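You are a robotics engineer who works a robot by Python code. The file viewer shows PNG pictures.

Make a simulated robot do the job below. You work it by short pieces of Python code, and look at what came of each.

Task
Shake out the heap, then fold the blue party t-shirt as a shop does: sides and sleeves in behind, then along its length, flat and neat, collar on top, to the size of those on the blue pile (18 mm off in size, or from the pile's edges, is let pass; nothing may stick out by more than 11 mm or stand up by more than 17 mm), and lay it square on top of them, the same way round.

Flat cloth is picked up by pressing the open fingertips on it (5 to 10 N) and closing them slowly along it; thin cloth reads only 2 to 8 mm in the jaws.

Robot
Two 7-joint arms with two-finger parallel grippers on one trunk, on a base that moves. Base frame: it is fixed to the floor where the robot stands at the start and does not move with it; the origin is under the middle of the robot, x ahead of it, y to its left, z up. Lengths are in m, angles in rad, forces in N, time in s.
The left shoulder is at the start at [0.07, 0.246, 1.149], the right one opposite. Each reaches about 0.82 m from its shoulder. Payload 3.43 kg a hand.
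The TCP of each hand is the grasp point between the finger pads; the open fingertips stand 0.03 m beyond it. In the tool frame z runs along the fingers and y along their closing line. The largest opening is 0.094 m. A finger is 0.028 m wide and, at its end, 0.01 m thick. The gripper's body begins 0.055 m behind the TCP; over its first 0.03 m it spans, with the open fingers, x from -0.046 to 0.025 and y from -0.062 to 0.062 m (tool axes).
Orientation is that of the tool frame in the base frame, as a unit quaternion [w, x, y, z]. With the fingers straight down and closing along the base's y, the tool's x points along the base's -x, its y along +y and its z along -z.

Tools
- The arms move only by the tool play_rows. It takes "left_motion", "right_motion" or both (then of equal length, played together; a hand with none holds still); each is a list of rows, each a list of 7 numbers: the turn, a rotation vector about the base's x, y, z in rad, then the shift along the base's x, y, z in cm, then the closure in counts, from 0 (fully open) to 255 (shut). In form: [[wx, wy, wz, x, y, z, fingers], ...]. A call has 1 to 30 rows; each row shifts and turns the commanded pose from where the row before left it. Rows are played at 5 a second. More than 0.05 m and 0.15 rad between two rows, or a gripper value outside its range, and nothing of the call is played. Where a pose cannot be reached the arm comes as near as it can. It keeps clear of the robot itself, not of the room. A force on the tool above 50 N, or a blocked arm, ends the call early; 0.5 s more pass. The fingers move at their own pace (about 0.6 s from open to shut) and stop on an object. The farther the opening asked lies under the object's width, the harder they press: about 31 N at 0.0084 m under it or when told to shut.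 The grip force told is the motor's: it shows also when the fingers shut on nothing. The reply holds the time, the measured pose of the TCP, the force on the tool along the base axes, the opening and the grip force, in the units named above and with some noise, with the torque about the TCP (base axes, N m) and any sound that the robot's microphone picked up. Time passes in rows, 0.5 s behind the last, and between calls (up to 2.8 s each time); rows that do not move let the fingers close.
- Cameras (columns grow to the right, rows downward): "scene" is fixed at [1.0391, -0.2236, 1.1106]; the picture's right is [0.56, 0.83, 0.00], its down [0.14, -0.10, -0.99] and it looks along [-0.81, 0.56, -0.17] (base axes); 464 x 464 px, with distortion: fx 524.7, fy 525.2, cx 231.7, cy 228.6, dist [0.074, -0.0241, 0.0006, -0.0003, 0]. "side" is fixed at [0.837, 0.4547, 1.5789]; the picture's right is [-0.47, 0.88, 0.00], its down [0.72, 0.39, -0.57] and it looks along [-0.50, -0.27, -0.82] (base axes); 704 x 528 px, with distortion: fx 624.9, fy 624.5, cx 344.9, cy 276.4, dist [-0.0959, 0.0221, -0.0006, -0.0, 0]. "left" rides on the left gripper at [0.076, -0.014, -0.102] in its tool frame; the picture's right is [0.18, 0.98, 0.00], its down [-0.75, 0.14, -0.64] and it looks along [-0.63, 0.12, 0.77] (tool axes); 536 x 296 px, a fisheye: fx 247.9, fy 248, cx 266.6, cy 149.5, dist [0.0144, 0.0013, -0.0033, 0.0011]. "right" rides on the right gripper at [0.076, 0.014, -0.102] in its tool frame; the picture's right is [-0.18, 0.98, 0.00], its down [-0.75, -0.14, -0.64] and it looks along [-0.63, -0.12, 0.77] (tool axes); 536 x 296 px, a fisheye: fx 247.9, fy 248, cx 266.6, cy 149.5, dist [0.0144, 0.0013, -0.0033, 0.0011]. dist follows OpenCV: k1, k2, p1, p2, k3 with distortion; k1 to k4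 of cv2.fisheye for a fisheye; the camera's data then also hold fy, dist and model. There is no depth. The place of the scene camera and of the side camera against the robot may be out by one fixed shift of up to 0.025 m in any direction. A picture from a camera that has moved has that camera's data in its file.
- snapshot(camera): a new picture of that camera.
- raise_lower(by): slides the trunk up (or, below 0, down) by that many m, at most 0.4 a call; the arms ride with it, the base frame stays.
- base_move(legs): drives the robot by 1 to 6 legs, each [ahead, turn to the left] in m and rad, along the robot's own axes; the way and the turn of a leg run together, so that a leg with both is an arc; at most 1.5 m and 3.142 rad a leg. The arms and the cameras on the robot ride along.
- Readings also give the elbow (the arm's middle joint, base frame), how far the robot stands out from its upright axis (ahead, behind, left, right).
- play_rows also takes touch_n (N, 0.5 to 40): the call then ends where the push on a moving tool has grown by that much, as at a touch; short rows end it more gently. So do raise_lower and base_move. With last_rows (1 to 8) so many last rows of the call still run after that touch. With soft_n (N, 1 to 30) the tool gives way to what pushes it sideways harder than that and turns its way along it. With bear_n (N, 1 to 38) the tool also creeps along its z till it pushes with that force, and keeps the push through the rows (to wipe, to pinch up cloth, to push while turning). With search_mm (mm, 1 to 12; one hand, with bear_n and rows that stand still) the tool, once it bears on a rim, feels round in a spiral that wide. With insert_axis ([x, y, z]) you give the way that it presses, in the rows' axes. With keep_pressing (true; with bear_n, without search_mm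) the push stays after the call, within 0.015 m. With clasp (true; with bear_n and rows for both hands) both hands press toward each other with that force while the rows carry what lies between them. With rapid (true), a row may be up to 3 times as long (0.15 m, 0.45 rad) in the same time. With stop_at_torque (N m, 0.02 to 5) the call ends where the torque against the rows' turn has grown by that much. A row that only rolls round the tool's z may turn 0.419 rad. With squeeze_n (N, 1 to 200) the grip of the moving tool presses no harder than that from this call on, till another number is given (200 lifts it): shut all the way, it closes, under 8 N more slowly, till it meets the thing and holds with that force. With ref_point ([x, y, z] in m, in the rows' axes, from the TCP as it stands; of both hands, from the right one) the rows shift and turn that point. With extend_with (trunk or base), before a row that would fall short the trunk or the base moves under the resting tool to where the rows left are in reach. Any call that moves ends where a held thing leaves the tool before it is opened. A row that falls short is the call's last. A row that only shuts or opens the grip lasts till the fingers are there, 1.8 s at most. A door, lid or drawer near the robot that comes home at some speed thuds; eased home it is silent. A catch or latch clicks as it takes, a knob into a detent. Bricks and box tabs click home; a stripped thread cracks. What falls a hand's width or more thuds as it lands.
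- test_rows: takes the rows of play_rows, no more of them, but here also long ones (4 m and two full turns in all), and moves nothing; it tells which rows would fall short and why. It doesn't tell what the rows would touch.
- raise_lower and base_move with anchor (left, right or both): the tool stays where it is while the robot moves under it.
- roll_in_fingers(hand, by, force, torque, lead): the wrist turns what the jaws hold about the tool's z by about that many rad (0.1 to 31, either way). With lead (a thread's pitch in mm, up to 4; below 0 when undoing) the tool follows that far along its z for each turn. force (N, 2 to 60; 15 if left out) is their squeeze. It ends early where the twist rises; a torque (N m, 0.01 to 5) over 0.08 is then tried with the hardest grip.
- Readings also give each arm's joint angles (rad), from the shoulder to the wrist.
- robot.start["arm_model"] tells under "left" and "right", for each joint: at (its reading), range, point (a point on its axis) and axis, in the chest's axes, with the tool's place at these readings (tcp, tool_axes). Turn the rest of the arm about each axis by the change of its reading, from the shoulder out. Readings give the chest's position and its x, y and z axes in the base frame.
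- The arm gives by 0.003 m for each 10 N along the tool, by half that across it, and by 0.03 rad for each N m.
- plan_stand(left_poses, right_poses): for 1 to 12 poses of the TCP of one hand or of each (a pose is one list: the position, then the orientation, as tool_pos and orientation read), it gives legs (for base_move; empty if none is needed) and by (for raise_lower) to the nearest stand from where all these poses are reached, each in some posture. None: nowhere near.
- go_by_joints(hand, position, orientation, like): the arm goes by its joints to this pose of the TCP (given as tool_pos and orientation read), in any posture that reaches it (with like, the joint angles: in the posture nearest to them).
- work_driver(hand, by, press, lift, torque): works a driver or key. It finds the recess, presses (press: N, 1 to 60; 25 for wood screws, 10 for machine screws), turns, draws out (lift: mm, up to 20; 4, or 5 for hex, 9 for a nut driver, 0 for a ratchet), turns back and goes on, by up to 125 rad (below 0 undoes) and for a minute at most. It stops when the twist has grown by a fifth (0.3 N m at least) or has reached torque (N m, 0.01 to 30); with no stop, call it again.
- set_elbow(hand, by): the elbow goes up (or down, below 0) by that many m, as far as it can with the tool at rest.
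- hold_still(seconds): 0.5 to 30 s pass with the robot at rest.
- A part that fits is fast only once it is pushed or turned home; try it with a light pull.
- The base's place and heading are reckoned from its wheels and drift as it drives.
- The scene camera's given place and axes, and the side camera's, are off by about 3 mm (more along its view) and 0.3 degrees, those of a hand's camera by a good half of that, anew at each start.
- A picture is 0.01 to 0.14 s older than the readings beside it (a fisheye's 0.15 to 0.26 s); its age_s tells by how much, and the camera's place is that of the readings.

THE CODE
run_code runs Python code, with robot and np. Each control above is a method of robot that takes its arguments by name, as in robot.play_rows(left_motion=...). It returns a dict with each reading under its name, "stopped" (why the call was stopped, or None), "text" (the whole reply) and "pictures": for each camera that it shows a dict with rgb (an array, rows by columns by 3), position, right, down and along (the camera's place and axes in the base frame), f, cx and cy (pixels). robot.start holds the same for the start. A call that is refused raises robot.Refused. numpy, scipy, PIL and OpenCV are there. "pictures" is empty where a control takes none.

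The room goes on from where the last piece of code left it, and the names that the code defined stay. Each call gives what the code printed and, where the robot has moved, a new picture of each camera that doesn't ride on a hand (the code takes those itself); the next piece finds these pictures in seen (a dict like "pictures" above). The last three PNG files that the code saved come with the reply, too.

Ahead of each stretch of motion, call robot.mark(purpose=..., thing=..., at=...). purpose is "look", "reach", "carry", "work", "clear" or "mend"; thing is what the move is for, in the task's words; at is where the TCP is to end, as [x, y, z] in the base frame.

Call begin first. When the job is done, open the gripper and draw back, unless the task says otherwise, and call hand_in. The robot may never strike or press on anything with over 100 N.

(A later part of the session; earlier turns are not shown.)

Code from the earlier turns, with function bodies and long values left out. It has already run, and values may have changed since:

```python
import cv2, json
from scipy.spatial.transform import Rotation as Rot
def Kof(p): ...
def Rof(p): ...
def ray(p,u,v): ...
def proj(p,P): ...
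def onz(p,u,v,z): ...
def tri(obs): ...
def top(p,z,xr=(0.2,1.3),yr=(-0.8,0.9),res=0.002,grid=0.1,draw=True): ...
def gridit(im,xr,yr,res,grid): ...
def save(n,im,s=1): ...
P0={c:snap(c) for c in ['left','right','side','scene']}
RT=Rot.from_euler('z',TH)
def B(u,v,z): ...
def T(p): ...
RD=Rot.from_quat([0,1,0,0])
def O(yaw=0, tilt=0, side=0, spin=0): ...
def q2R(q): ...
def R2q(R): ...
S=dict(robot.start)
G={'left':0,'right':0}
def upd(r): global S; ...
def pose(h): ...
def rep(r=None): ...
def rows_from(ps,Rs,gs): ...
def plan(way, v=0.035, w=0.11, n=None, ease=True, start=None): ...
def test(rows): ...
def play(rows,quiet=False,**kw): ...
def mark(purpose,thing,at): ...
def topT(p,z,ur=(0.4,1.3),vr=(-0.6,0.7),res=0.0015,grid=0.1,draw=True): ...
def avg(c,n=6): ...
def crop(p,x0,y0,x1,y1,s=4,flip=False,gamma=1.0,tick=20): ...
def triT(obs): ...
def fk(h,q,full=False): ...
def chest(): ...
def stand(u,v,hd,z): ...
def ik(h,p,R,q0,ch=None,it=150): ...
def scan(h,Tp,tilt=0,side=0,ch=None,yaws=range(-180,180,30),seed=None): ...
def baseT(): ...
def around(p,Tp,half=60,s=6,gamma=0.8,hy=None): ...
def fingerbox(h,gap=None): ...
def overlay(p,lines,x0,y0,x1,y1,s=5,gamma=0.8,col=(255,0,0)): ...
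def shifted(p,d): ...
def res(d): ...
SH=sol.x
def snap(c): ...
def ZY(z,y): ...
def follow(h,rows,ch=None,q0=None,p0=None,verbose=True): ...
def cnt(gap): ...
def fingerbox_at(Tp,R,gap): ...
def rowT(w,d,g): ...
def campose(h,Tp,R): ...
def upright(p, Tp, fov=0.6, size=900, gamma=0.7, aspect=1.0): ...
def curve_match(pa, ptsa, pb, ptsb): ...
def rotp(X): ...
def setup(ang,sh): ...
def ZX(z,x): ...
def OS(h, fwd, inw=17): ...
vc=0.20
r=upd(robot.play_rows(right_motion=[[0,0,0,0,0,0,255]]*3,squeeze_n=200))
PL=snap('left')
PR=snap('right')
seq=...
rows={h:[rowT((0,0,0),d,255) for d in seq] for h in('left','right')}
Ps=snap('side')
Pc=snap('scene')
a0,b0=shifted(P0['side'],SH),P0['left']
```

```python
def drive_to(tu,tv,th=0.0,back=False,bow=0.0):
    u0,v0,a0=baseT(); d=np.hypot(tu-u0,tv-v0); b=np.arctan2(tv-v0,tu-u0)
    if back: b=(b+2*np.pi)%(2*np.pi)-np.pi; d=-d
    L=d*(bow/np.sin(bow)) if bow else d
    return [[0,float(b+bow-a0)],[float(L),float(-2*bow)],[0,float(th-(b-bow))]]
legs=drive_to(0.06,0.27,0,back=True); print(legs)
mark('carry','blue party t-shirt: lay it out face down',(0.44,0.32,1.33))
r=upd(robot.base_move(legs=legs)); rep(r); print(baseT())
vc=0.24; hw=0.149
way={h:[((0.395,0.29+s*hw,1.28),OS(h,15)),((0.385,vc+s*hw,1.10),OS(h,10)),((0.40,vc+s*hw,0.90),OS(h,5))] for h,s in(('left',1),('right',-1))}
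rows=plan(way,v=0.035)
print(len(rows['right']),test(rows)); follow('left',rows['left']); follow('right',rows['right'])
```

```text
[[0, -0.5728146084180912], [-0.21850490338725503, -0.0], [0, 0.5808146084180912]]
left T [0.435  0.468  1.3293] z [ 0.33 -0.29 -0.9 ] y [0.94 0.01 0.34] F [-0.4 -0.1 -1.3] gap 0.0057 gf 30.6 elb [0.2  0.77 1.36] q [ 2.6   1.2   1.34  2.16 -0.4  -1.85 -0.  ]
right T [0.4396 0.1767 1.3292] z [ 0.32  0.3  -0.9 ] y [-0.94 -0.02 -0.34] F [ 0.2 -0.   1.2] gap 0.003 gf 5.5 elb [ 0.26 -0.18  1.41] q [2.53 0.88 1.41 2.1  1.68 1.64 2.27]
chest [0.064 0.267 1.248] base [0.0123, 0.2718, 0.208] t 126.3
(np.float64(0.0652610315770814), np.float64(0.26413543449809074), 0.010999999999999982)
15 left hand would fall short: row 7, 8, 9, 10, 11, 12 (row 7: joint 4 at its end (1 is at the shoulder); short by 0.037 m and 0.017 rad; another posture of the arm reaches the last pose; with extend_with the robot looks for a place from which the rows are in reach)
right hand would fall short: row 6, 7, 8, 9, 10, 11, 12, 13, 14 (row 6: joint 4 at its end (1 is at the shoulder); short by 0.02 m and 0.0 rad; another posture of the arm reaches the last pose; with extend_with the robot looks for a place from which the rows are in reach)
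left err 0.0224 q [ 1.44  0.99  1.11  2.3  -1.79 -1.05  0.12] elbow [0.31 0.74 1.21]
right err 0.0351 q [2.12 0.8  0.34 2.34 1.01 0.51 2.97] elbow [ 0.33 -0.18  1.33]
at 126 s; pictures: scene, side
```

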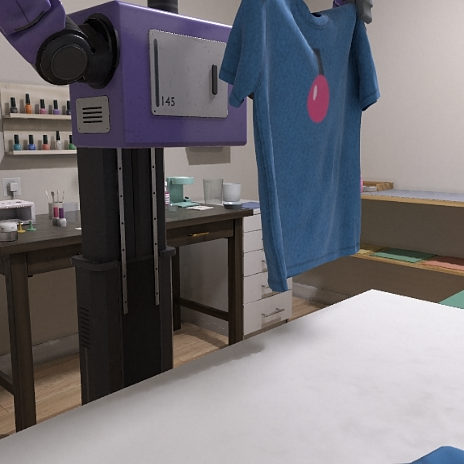

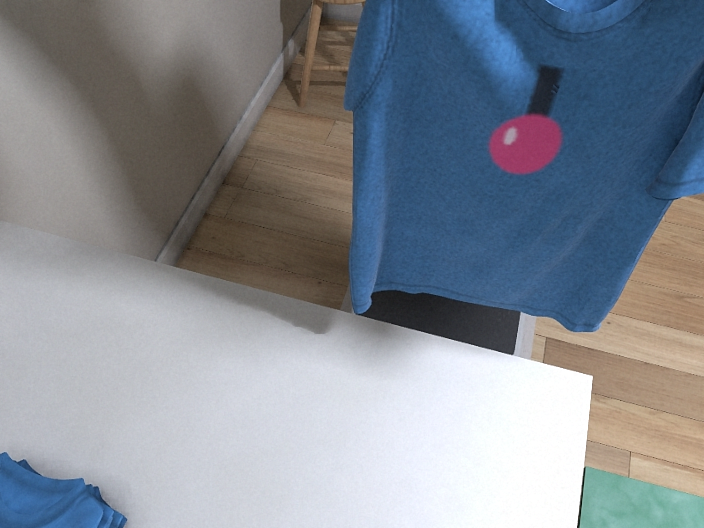

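```python
for f1,f2,u2 in [(8,-8,0.415),(5,-15,0.41)]:
    way={h:[((0.395,0.295+s*hw,1.27),OS(h,f1)),((u2,0.26+s*hw,1.10),OS(h,f2)),((0.42,vc+s*hw,0.90),OS(h,-10))] for h,s in(('left',1),('right',-1))}
    rows=plan(way,v=0.035)
    print(len(rows['right']),test(rows)); follow('left',rows['left']); follow('right',rows['right'])
```

```text
15 every row is in reach
left err 0.0002 q [ 1.67  0.82  0.93  2.08 -1.22 -0.97 -0.2 ] elbow [0.34 0.71 1.25]
right err 0.0002 q [1.73 1.02 0.86 2.12 1.41 1.01 2.27] elbow [ 0.31 -0.21  1.26]
15 every row is in reach
left err 0.0002 q [ 1.67  0.82  0.93  2.08 -1.22 -0.97 -0.2 ] elbow [0.34 0.71 1.25]
right err 0.0002 q [1.73 1.02 0.86 2.12 1.41 1.01 2.27] elbow [ 0.31 -0.21  1.26]
at 129 s; pictures: scene, side
```

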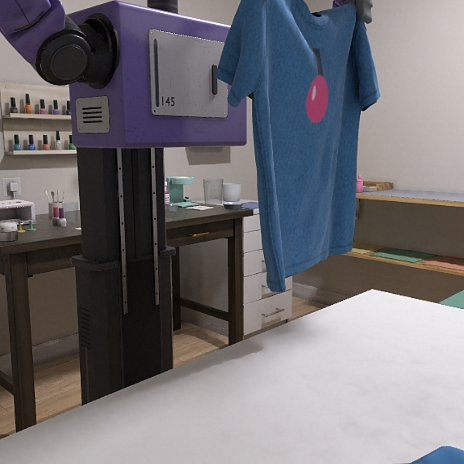

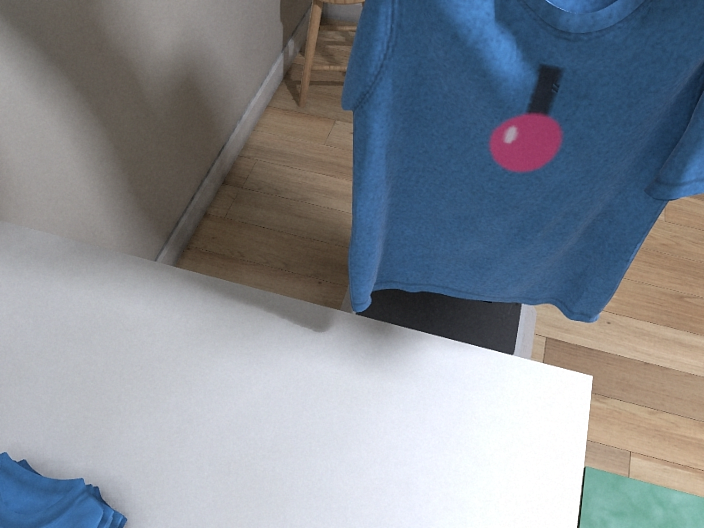

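```python
way={h:[((0.395,0.295+s*hw,1.27),OS(h,8)),((0.415,0.26+s*hw,1.10),OS(h,-8)),((0.425,vc+s*hw,0.92),OS(h,-12)),((0.50,vc+s*hw,0.865),OS(h,-15)),((0.66,vc+s*hw,0.86),OS(h,-12))] for h,s in(('left',1),('right',-1))}
rows=plan(way,v=0.028)
print(len(rows['right']),test(rows))
mark('carry','blue party t-shirt: lay it out face down',(0.66,vc,0.86))
play(rows)
```

```text
27 every row is in reach
left T [0.66   0.3881 0.8603] z [-0.2  -0.29 -0.94] y [ 0.98 -0.   -0.21] F [ 0.  -0.5  0.1] gap 0.0056 gf 30.6 elb [0.41 0.55 1.17] q [ 1.36  0.21  1.17  0.67 -0.55 -1.45 -0.82]
right T [0.6598 0.0909 0.8598] z [-0.2   0.29 -0.94] y [-0.98 -0.01  0.21] F [0.3 0.4 0.4] gap 0.003 gf 5.2 elb [ 0.41 -0.05  1.19] q [1.41 0.36 1.08 0.79 1.85 1.4  1.44]
chest [0.063 0.266 1.245] base [0.0123, 0.2718, 0.208] t 135.1
TEXT: left joints allow a turn about the tool's z of: [2.269, -4.014] | right joints allow a turn about the tool's z of: [1.571, -4.363]
at 135 s; pictures: scene, side
```

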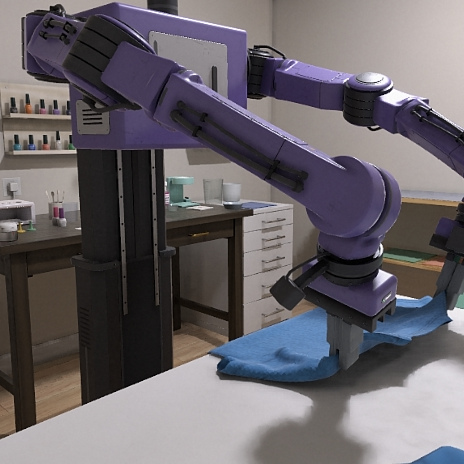

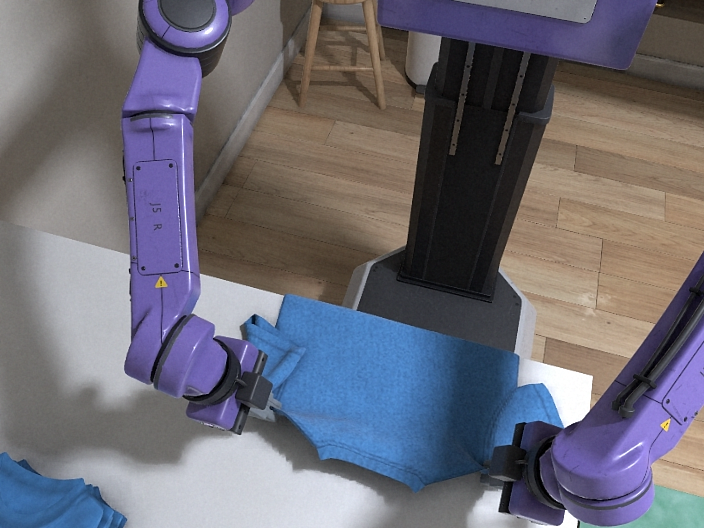

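```python
Ps=avg('side',3); Pc=avg('scene',3)
save('a',topT(Ps,0.808,ur=(0.42,0.8),vr=(-0.1,0.6),res=0.0006,grid=0.05)); save('b',crop(Pc,190,270,464,400,4.5,False,0.7,20))
```

```text
at 136 s; pictures: a.png, b.png
```

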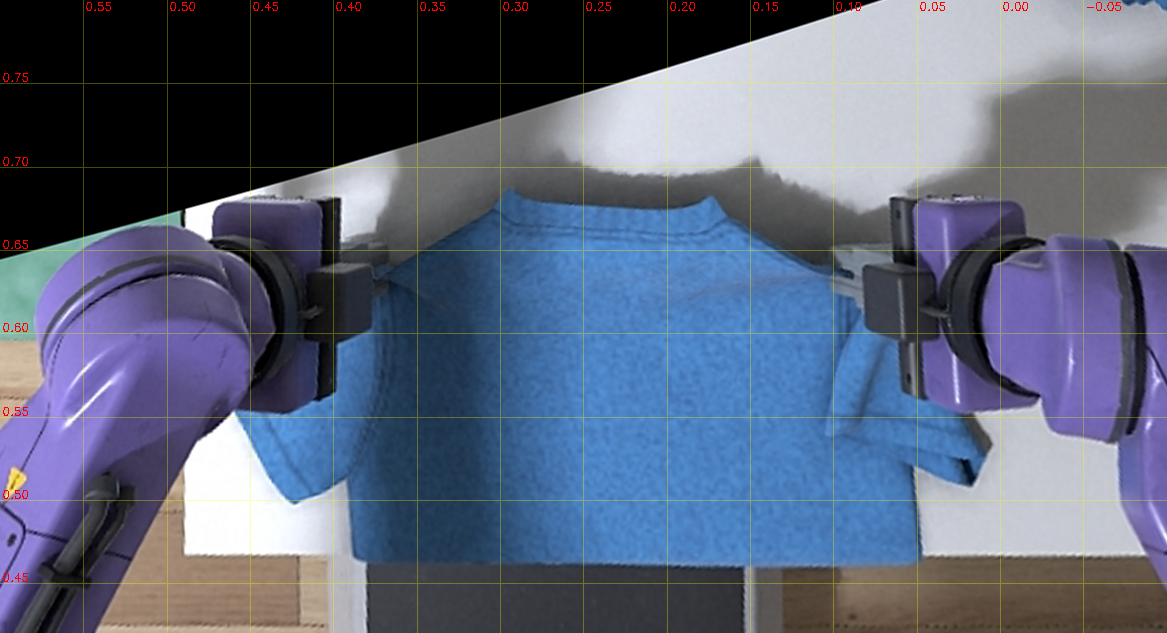

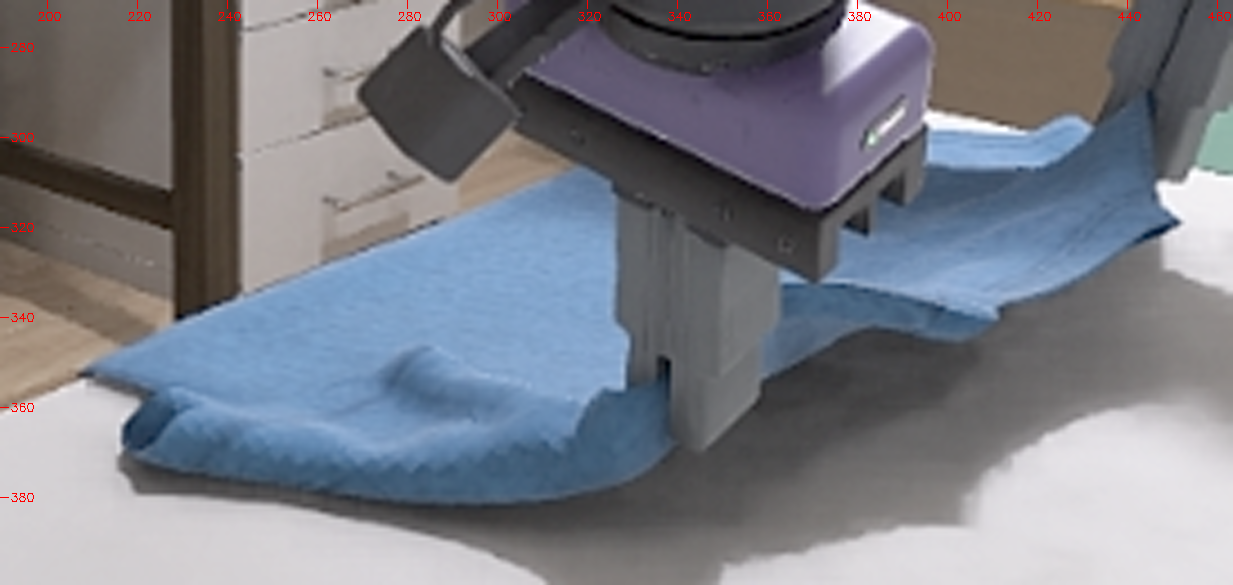

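```python
mark('carry','blue party t-shirt: lay it out face down',(0.93,0.30,0.86))
r=upd(robot.base_move(legs=[[0.275,0.085]])); rep(r); print(baseT())
Ps=avg('side',3); Pc=avg('scene',3)
save('a',topT(Ps,0.806,ur=(0.42,0.9),vr=(-0.1,0.6),res=0.0006,grid=0.05)); save('b',crop(Pc,190,270,464,464,4.5,False,0.7,20))
```

```text
left T [0.9237 0.4518 0.8595] z [-0.18 -0.31 -0.93] y [ 0.97  0.08 -0.21] F [ 0.1 -1.  -0.3] gap 0.0056 gf 31.2 elb [0.66 0.59 1.17] q [ 1.36  0.22  1.17  0.69 -0.56 -1.44 -0.83]
right T [0.9485 0.1547 0.8588] z [-0.22  0.27 -0.94] y [-0.97 -0.09  0.21] F [ 0.4 -0.6  0.3] gap 0.003 gf 5.7 elb [ 0.71 -0.01  1.19] q [1.41 0.36 1.08 0.79 1.85 1.4  1.44]
chest [0.34  0.28  1.245] base [0.2773, 0.3404, 0.293] t 138.8
(np.float64(0.33856240522175335), np.float64(0.27954060129158564), 0.09599999999999997)
at 139 s; pictures: scene, side, a.png, b.png
```

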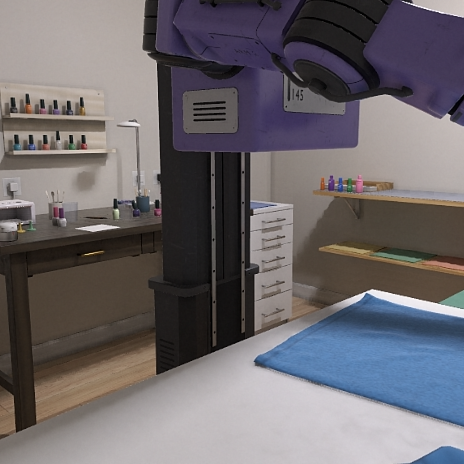

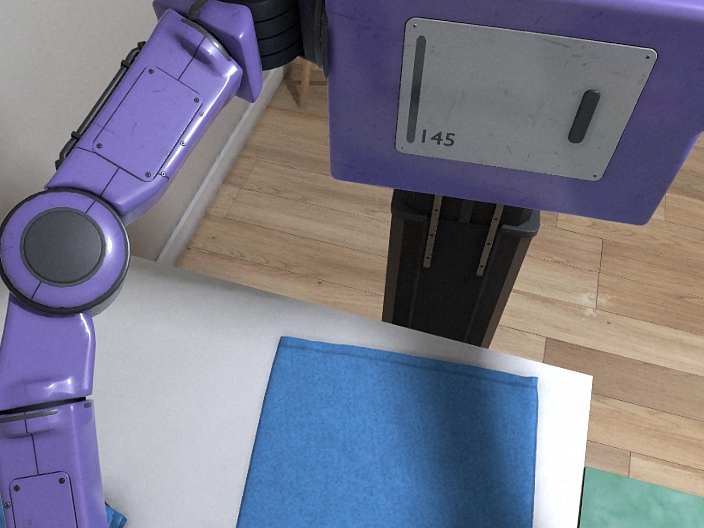

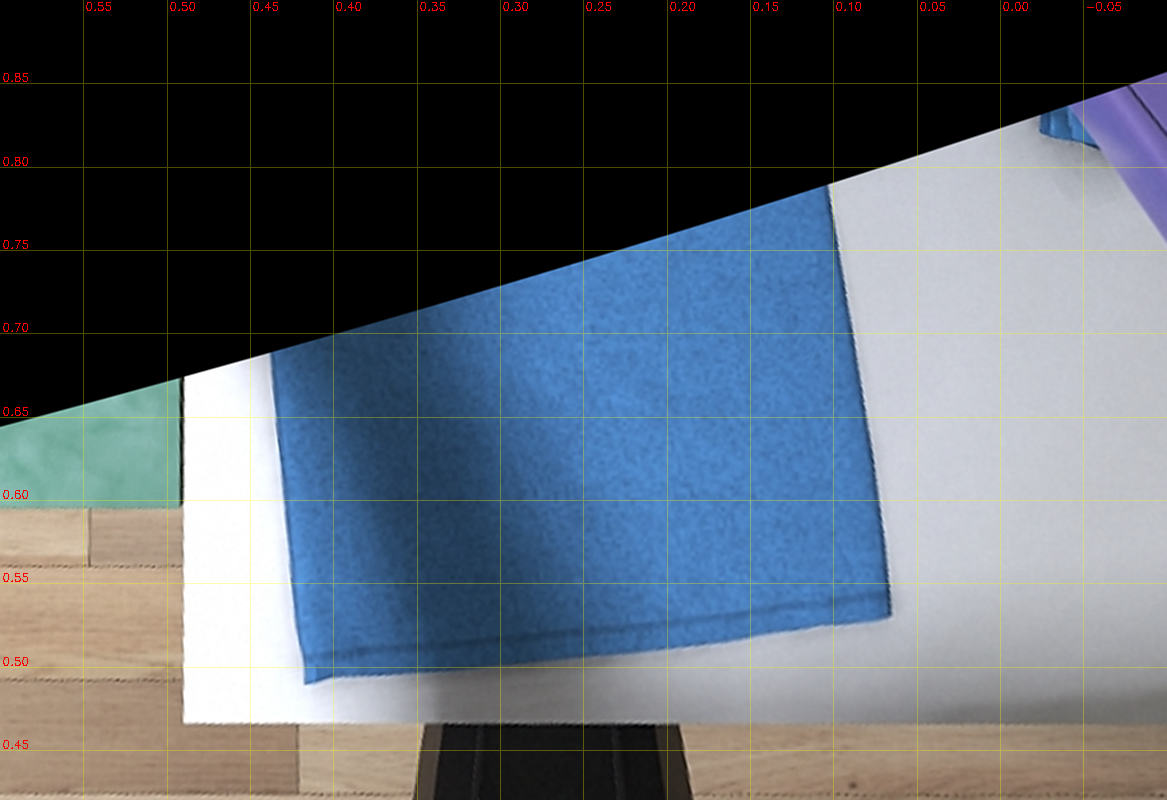

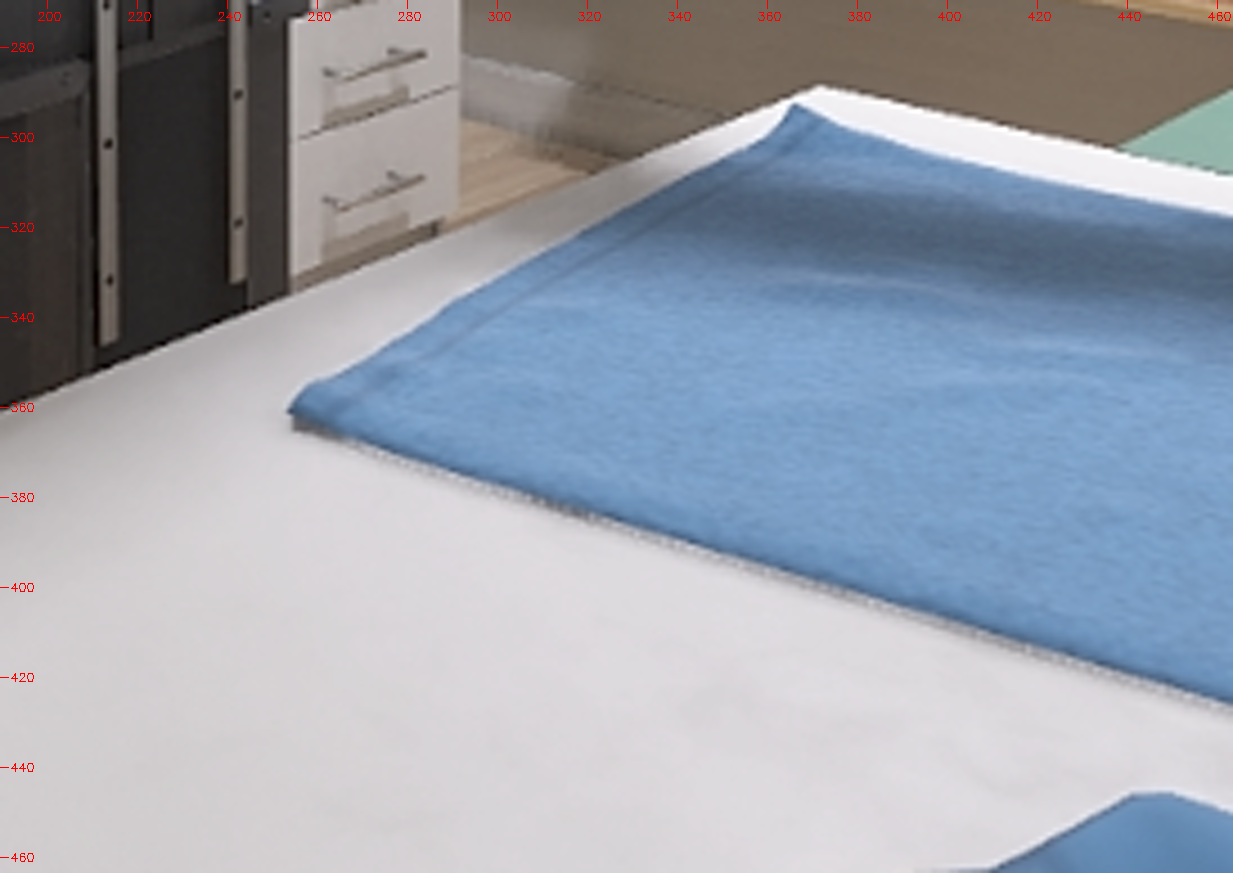

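```python
def Rh_(a): return Rot.from_euler('z',a,degrees=True)
pL,RL0=pose('left'); pR,RR0=pose('right'); tl,tr=T(pL),T(pR)
a=5.5
r1=plan({'left':[(tl+[0.004,0,-0.010],RL0)],'right':[(tr+[0.004,0,-0.010],RR0)]},n=2)
for h in r1: r1[h]+=[[0,0,0,0,0,0,cnt(0.03)],[0,0,0,0,0,0,cnt(0.06)]]
G0=dict(G); G['left']=G['right']=cnt(0.06)
st={'left':(B(*(tl+[0.004,0,-0.010])),RL0),'right':(B(*(tr+[0.004,0,-0.010])),RR0)}
r2=plan({'left':[(tl+[0.008,0.005,0.05],RL0,cnt(0.07)),((0.83,0.50,1.10),Rh_(a)*OS('left',0,3),0)],'right':[(tr+[0.008,-0.005,0.05],RR0,cnt(0.07)),((0.86,0.07,1.08),Rh_(a)*OS('right',0,-3),0)]},start=st,v=0.035)
G.update(G0)
rows={h:r1[h]+r2[h] for h in r1}
print(len(rows['left']),test(rows))
mark('clear','blue party t-shirt',(0.85,0.29,1.09))
play(rows)
PL=avg('left'); PR=avg('right')
save('a',topT(PL,0.806,ur=(0.45,1.1),vr=(-0.1,0.65),res=0.0007,grid=0.05)); save('b',topT(PR,0.806,ur=(0.45,1.1),vr=(-0.1,0.65),res=0.0007,grid=0.05))
```

```text
14 every row is in reach
left T [0.8286 0.5    1.1004] z [ 0.01 -0.05 -1.  ] y [1.   0.1  0.01] F [-0.5 -0.7 -0.7] gap 0.0926 gf 0.0 elb [0.57 0.72 1.35] q [ 2.13  0.73  1.02  1.77 -0.71 -1.55 -0.24]
right T [0.8592 0.0695 1.0803] z [ 0.01 -0.05 -1.  ] y [-1.  -0.1 -0. ] F [ 0.3 -0.1 -0.8] gap 0.0923 gf 0.1 elb [ 0.62 -0.15  1.35] q [2.23 0.86 0.84 1.83 1.42 1.57 1.88]
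chest [0.339 0.28  1.245] base [0.2773, 0.3404, 0.293] t 146.3
TEXT: left joints allow a turn about the tool's z of: [3.491, -4.363] | right joints allow a turn about the tool's z of: [1.047, -4.887]
at 146 s; pictures: scene, side, a.png, b.png
```

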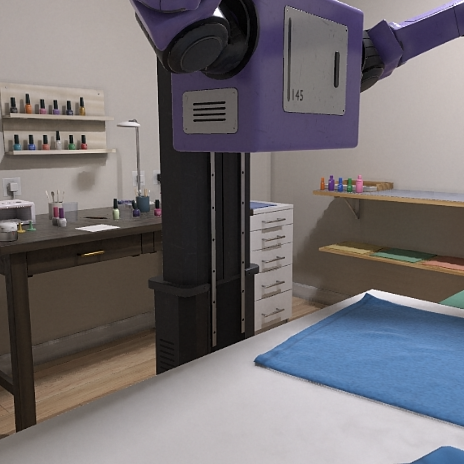

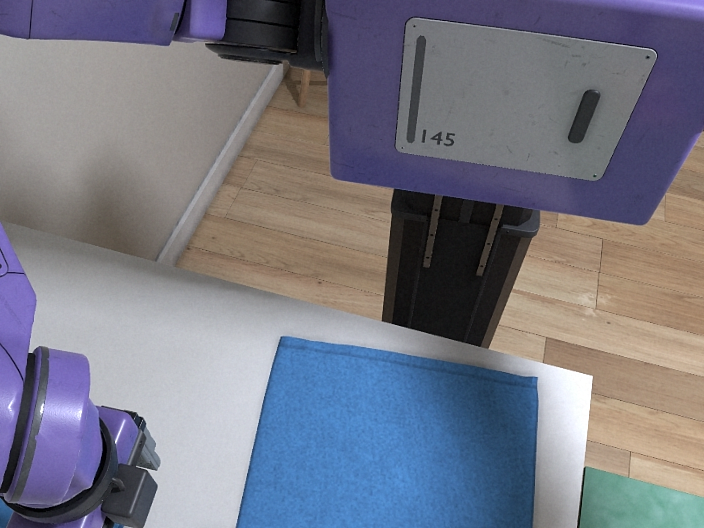

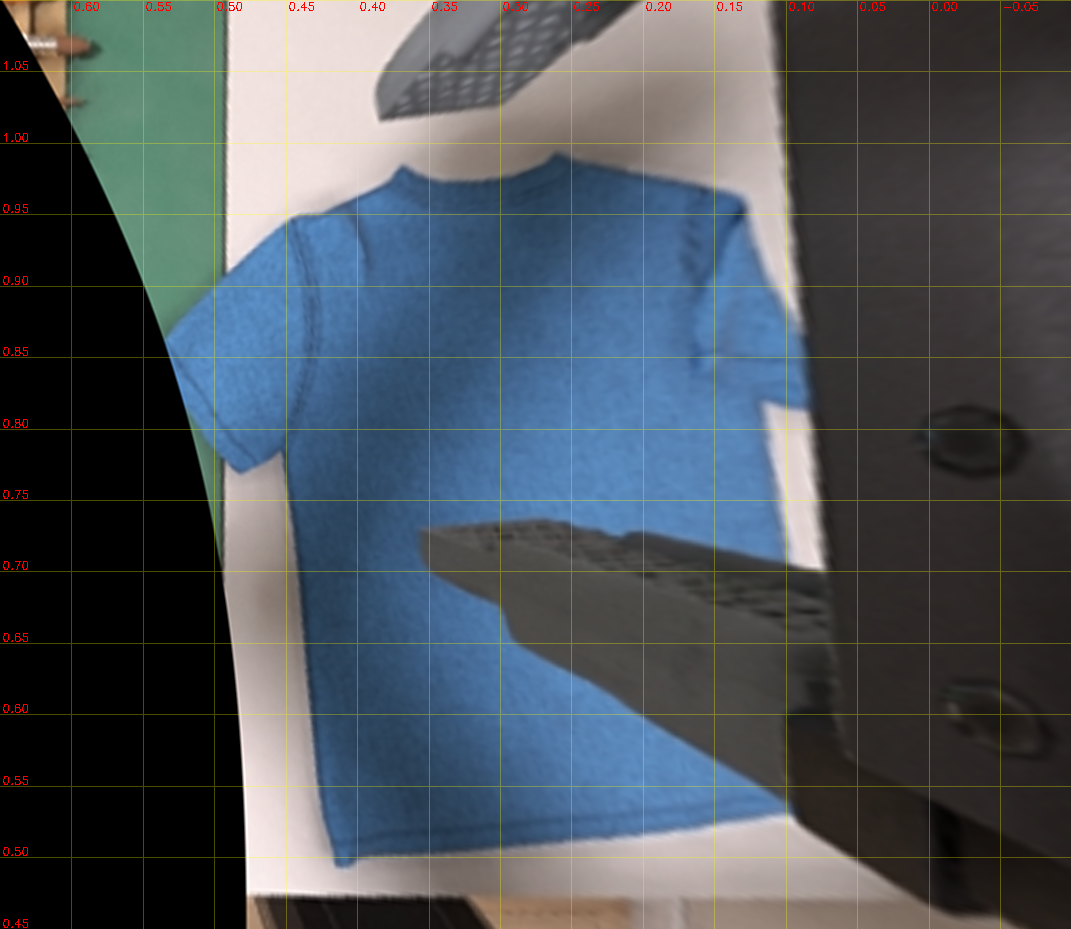

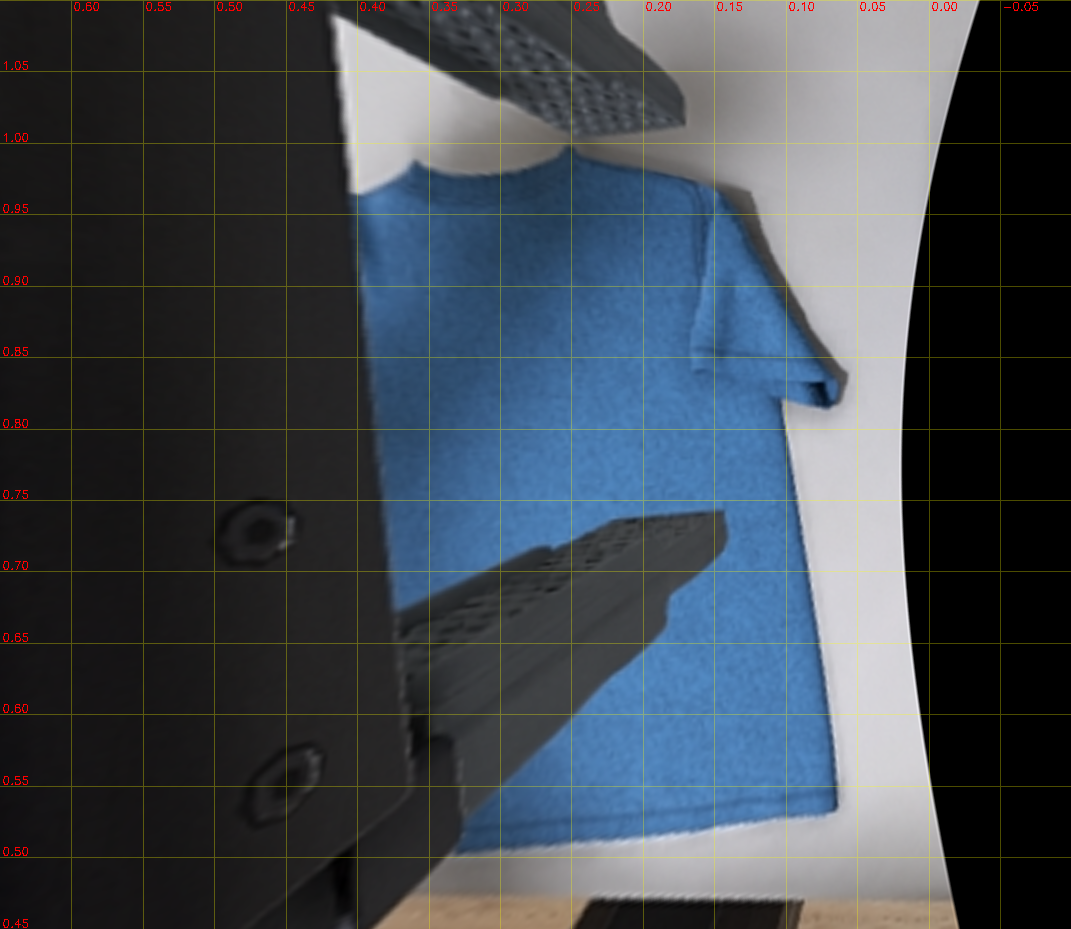

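```python
Ps=avg('side',3); Pc=avg('scene',3)
c,C=chest()
for a_,b_ in [((358,146),(650,225)),((275,152),(331,177))]:
    X,e=tri([(Pc,*a_),(Ps,*b_)]); print((C.T@(X-c)).round(3),e)
PL0,PR0=PL,PR
def mask_blue(im):
    f=im.astype(float); return (f[...,2]-f[...,0])/(f.sum(-1)+30)>0.10
def find_px(p,Tp): return proj(p,B(*Tp))
# stereo on a few outline points, picked in the top views at z=0.806
def st2(pa,A,pb,Bq,z=0.806): return triT([(pa,*find_px(pa,(*A,z))),(pb,*find_px(pb,(*Bq,z)))])
print('collar L',st2(PL,(0.984,0.368),PR,(0.9885,0.360)))
print('collar R',st2(PL,(0.9925,0.260),PR,(0.9975,0.2515)))
print('armpit R',st2(PL,(0.819,0.117),PR,(0.822,0.104)))
print('K',st2(PL,(0.840,0.166),PR,(0.840,0.166)))
print('hem L',triT([(Ps,537.5,377),(Pc,366,293)]),'hem R',triT([(Ps,281,336.5),(Pc,254,361)]))
print('table corner side',T(onz(Ps,592,376,0.80)),T(onz(Ps,592,376,0.806)))
save('a',around(PR,(0.88,0.12,0.81),55,9)); save('b',around(PL,(0.86,0.46,0.81),65,8))
```

```text
[ 0.12   0.168 -0.163] [0.003, 0.003]
[ 0.142 -0.156 -0.158] [0.0151, 0.0151]
collar L (array([0.9886, 0.3646, 0.8003]), [0.0019, 0.0019])
collar R (array([0.9975, 0.2547, 0.8002]), [0.0021, 0.0021])
armpit R (array([0.8203, 0.1065, 0.7969]), [0.001, 0.001])
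K (array([0.84 , 0.166, 0.806]), [0.0, 0.0])
hem L (array([0.4974, 0.4168, 0.8145]), [0.0026, 0.0026]) hem R (array([0.5334, 0.0672, 0.8036]), [0.0032, 0.0032])
table corner side [0.4636578  0.49136191 0.8       ] [0.46719071 0.48967852 0.806     ]
at 146 s; pictures: a.png, b.png
```

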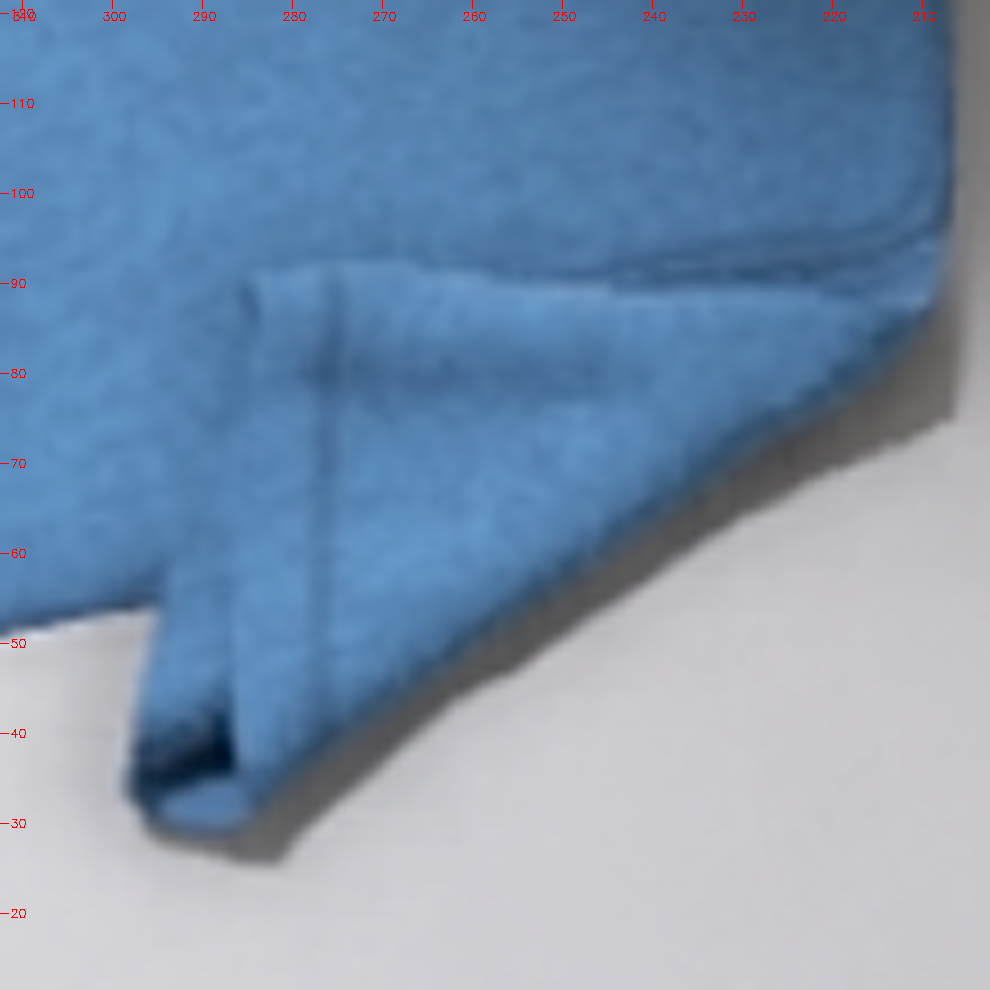

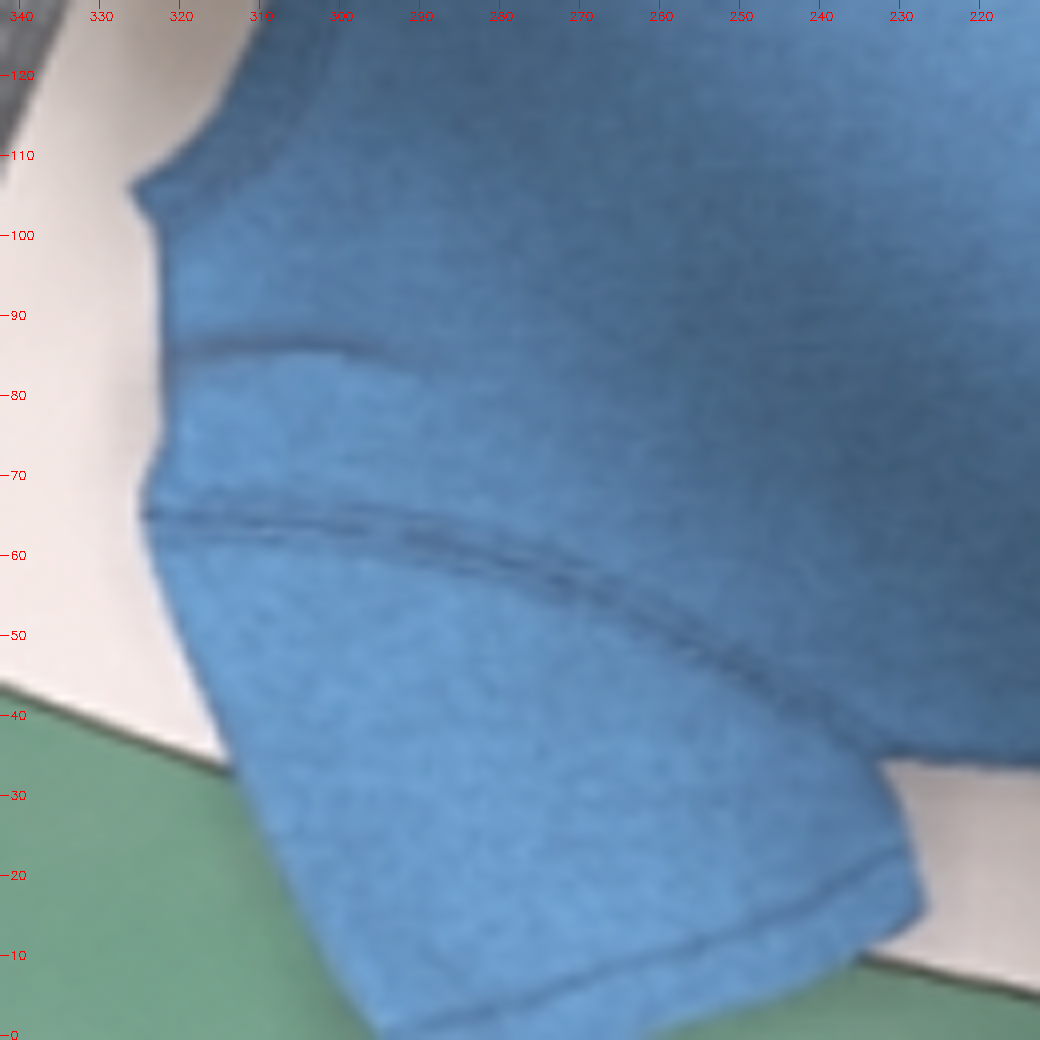

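```python
ZT=0.800
SO=np.array([0.9925,0.306]); AL=7.5
def SP(s,x,z):
    a=np.radians(AL); return np.array([SO[0]-s*np.cos(a)-x*np.sin(a),SO[1]-s*np.sin(a)+x*np.cos(a),z])
def SX(Tp):
    a=np.radians(AL); d=np.array(Tp[:2])-SO; return np.array([-(d[0]*np.cos(a)+d[1]*np.sin(a)),-d[0]*np.sin(a)+d[1]*np.cos(a),Tp[2]])
def OF(side=0,tilt=0,yaw=-180):
    # in the shirt's axes: side>0 fingers point to its left, tilt>0 toward its collar
    return RT*Rh_(AL)*Rot.from_euler('y',-tilt,degrees=True)*Rot.from_euler('x',side,degrees=True)*Rh_(yaw)*RD
def tcp(tip,R): return np.array(tip)-0.03*RT.inv().apply(R.apply([0,0,1]))
def topS(p,z,sr=(-0.05,0.53),xr=(-0.3,0.3),res=0.0006,grid=0.05,gamma=0.9):
    ss=sr[0]+res*np.arange(int(round((sr[1]-sr[0])/res))); xs=xr[1]-res*np.arange(int(round((xr[1]-xr[0])/res)))
    Sg,X=np.meshgrid(ss,xs,indexing='ij'); a=np.radians(AL)
    Pw=np.stack([SO[0]-Sg*np.cos(a)-X*np.sin(a),SO[1]-Sg*np.sin(a)+X*np.cos(a),np.full_like(X,z)],-1)@RT.as_matrix().T
    uv=proj(p,Pw).astype(np.float32); im=cv2.remap(np.ascontiguousarray(p['rgb']),uv[...,0],uv[...,1],cv2.INTER_CUBIC)
    im=(255*(im/255.)**gamma).astype(np.uint8)
    if not grid: return im
    ov=im.copy(); L=[]
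    for s in np.arange(np.ceil(sr[0]/grid)*grid,sr[1],grid):
        r=int(round((s-sr[0])/res)); cv2.line(ov,(0,r),(im.shape[1],r),(255,255,0),1); L.append(('%.2f'%s,(2,r-2)))
    for x in np.arange(np.ceil(xr[0]/grid)*grid,xr[1],grid):
        c=int(round((xr[1]-x)/res)); cv2.line(ov,(c,0),(c,im.shape[0]),(255,255,0),1); L.append(('%.2f'%x,(c+2,10)))
    im=cv2.addWeighted(im,0.75,ov,0.25,0)
    for t,o in L: cv2.putText(im,t,o,0,0.38,(255,0,0),1)
    return im
ch=stand(0.269,0.273,5.5,1.175)
for nm,h,tip,R in [('far0','left',SP(0.125,0.22,0.803),OF()),('far1','left',SP(0.125,-0.007,0.815),OF(25,15)),('near0','right',SP(0.46,0.166,0.803),OF()),('near1','right',SP(0.46,0.047,0.815),OF(25)),
                   ('R far0','right',SP(0.16,-0.13,0.81),OF()),('R far1','right',SP(0.11,0.02,0.82),OF(-25,15)),('R near0','left',SP(0.47,-0.168,0.803),OF()),('R near1','left',SP(0.47,-0.047,0.815),OF(-25))]:
    q0=np.array(S[h+'_joint angles']); q0[6]+=-1.5
    q,e,el=ik(h,B(*tcp(tip,R)),R,q0,ch); print(nm,tip.round(3),round(e,4),q.round(2),el.round(2))
```

```text
far0 [0.84  0.508 0.803] 0.0001 [ 1.62  0.45  1.    1.22 -0.96 -1.27 -2.06] [0.58 0.65 1.17]
far1 [0.869 0.283 0.815] 0.0184 [ 1.23 -0.37  1.57  0.51 -1.68 -1.89 -1.48] [0.57 0.42 1.09]
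near0 [0.515 0.411 0.803] 0.0 [ 1.65 -0.19  1.09  1.81  1.18  1.26  1.6 ] [0.63 0.14 1.18]
near1 [0.53  0.293 0.815] 0.0 [1.62 0.6  0.93 2.37 0.75 0.83 1.7 ] [ 0.63 -0.09  1.17]
R far0 [0.851 0.156 0.81 ] 0.0 [1.7  0.47 0.94 1.36 1.49 1.23 0.4 ] [ 0.64 -0.05  1.19]
R far1 [0.881 0.311 0.82 ] 0.0 [ 1.57 -0.29  0.79  0.73  1.25  1.54  0.62] [0.62 0.16 1.15]
R near0 [0.548 0.078 0.803] 0.0002 [ 1.03 -0.37  1.48  1.34 -1.47 -1.9  -0.75] [0.55 0.41 1.04]
R near1 [0.533 0.198 0.815] 0.0001 [ 1.68  0.12  0.98  2.15 -1.95 -0.79 -0.61] [0.6  0.56 1.19]
at 146 s; pictures: none, as the robot has not moved
```

```python
mark('reach','left sleeve and hem corner of the blue party t-shirt',SP(0.125,0.22,0.88))
r=upd(robot.base_move(legs=[[-0.045,-0.03]])); r=upd(robot.raise_lower(by=-0.07)); rep(r); print(baseT())
pre={'left':[(SP(0.125,0.22,0.89),OF(),cnt(0.048))],'right':[(SP(0.46,0.166,0.89),OF(),cnt(0.048))]}
rows=plan(pre,w=0.12); print(len(rows['left']),test(rows))
full={'left':pre['left']+[(SP(0.125,0.20,0.833),OF()),(tcp(SP(0.125,0.095,0.88),OF(12,12)),OF(12,12)),(tcp(SP(0.125,-0.007,0.815),OF(25,22)),OF(25,22))],
      'right':pre['right']+[(SP(0.46,0.145,0.833),OF()),(tcp(SP(0.46,0.095,0.84),OF(12)),OF(12)),(tcp(SP(0.46,0.047,0.815),OF(25)),OF(25))]}
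print(test(plan(full,w=0.12)))
```

```text
left T [0.7915 0.4808 1.0315] z [ 0.01 -0.05 -1.  ] y [1.   0.07 0.  ] F [ 0.4 -0.7 -0.1] gap 0.0926 gf 0.2 elb [0.54 0.71 1.28] q [ 2.12  0.72  1.02  1.76 -0.7  -1.55 -0.24]
right T [0.8083 0.0499 1.011 ] z [ 0.01 -0.05 -1.  ] y [-1.   -0.06 -0.  ] F [ 0.3 -0.2  0.1] gap 0.0923 gf 0.0 elb [ 0.57 -0.16  1.28] q [2.23 0.86 0.84 1.83 1.42 1.57 1.88]
chest [0.294 0.276 1.175] base [0.2367, 0.3279, 0.263] t 149.3
(np.float64(0.29630108031297797), np.float64(0.2752289407118411), 0.066)
16 every row is in reach
every row is in reach
at 149 s; pictures: scene, side
```

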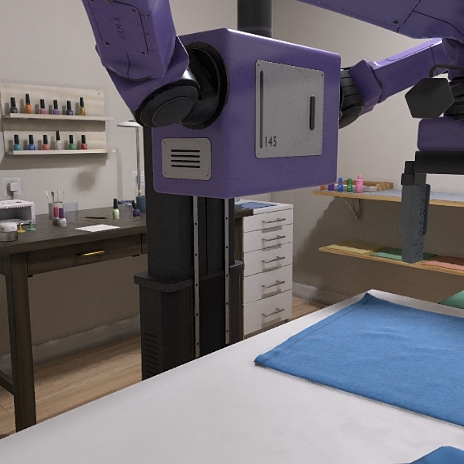

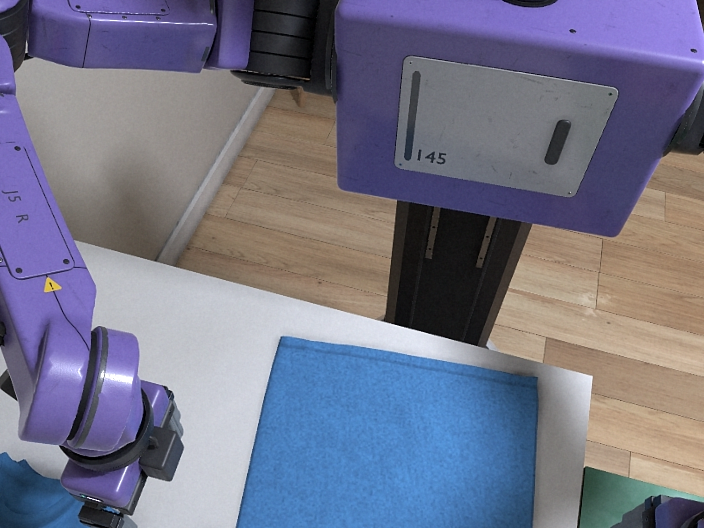

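```python
play(rows)
PL=avg('left'); PR=avg('right'); Ps=avg('side',3); Pc=avg('scene',3)
save('a',topS(PL,0.804,sr=(0.0,0.3),xr=(0.05,0.32),res=0.0003,grid=0.025))
save('b',topS(PR,0.804,sr=(0.36,0.54),xr=(0.05,0.27),res=0.00025,grid=0.025))
save('c',topS(Ps,0.804,sr=(0.2,0.54),xr=(-0.22,0.27),res=0.0005,grid=0.05))
```

```text
left T [0.84   0.5081 0.8897] z [ 0.  0. -1.] y [ 0.13 -0.99  0.  ] F [-0.4 -0.  -0.1] gap 0.0476 gf 0.1 elb [0.58 0.7  1.18] q [ 1.64  0.67  1.2   1.48 -1.05 -1.49 -1.85]
right T [0.5138 0.4109 0.889 ] z [-0.  0. -1.] y [ 0.13 -0.99 -0.  ] F [ 0.1 -0.8 -0.4] gap 0.0492 gf 0.1 elb [0.64 0.14 1.24] q [ 1.84 -0.23  1.18  1.91  1.34  1.25  1.64]
chest [0.294 0.276 1.175] base [0.2367, 0.3279, 0.263] t 153.1
TEXT: left joints allow a turn about the tool's z of: [1.222, -5.934] | right joints allow a turn about the tool's z of: [1.396, -2.793]
at 153 s; pictures: scene, side, a.png, b.png, c.png
```

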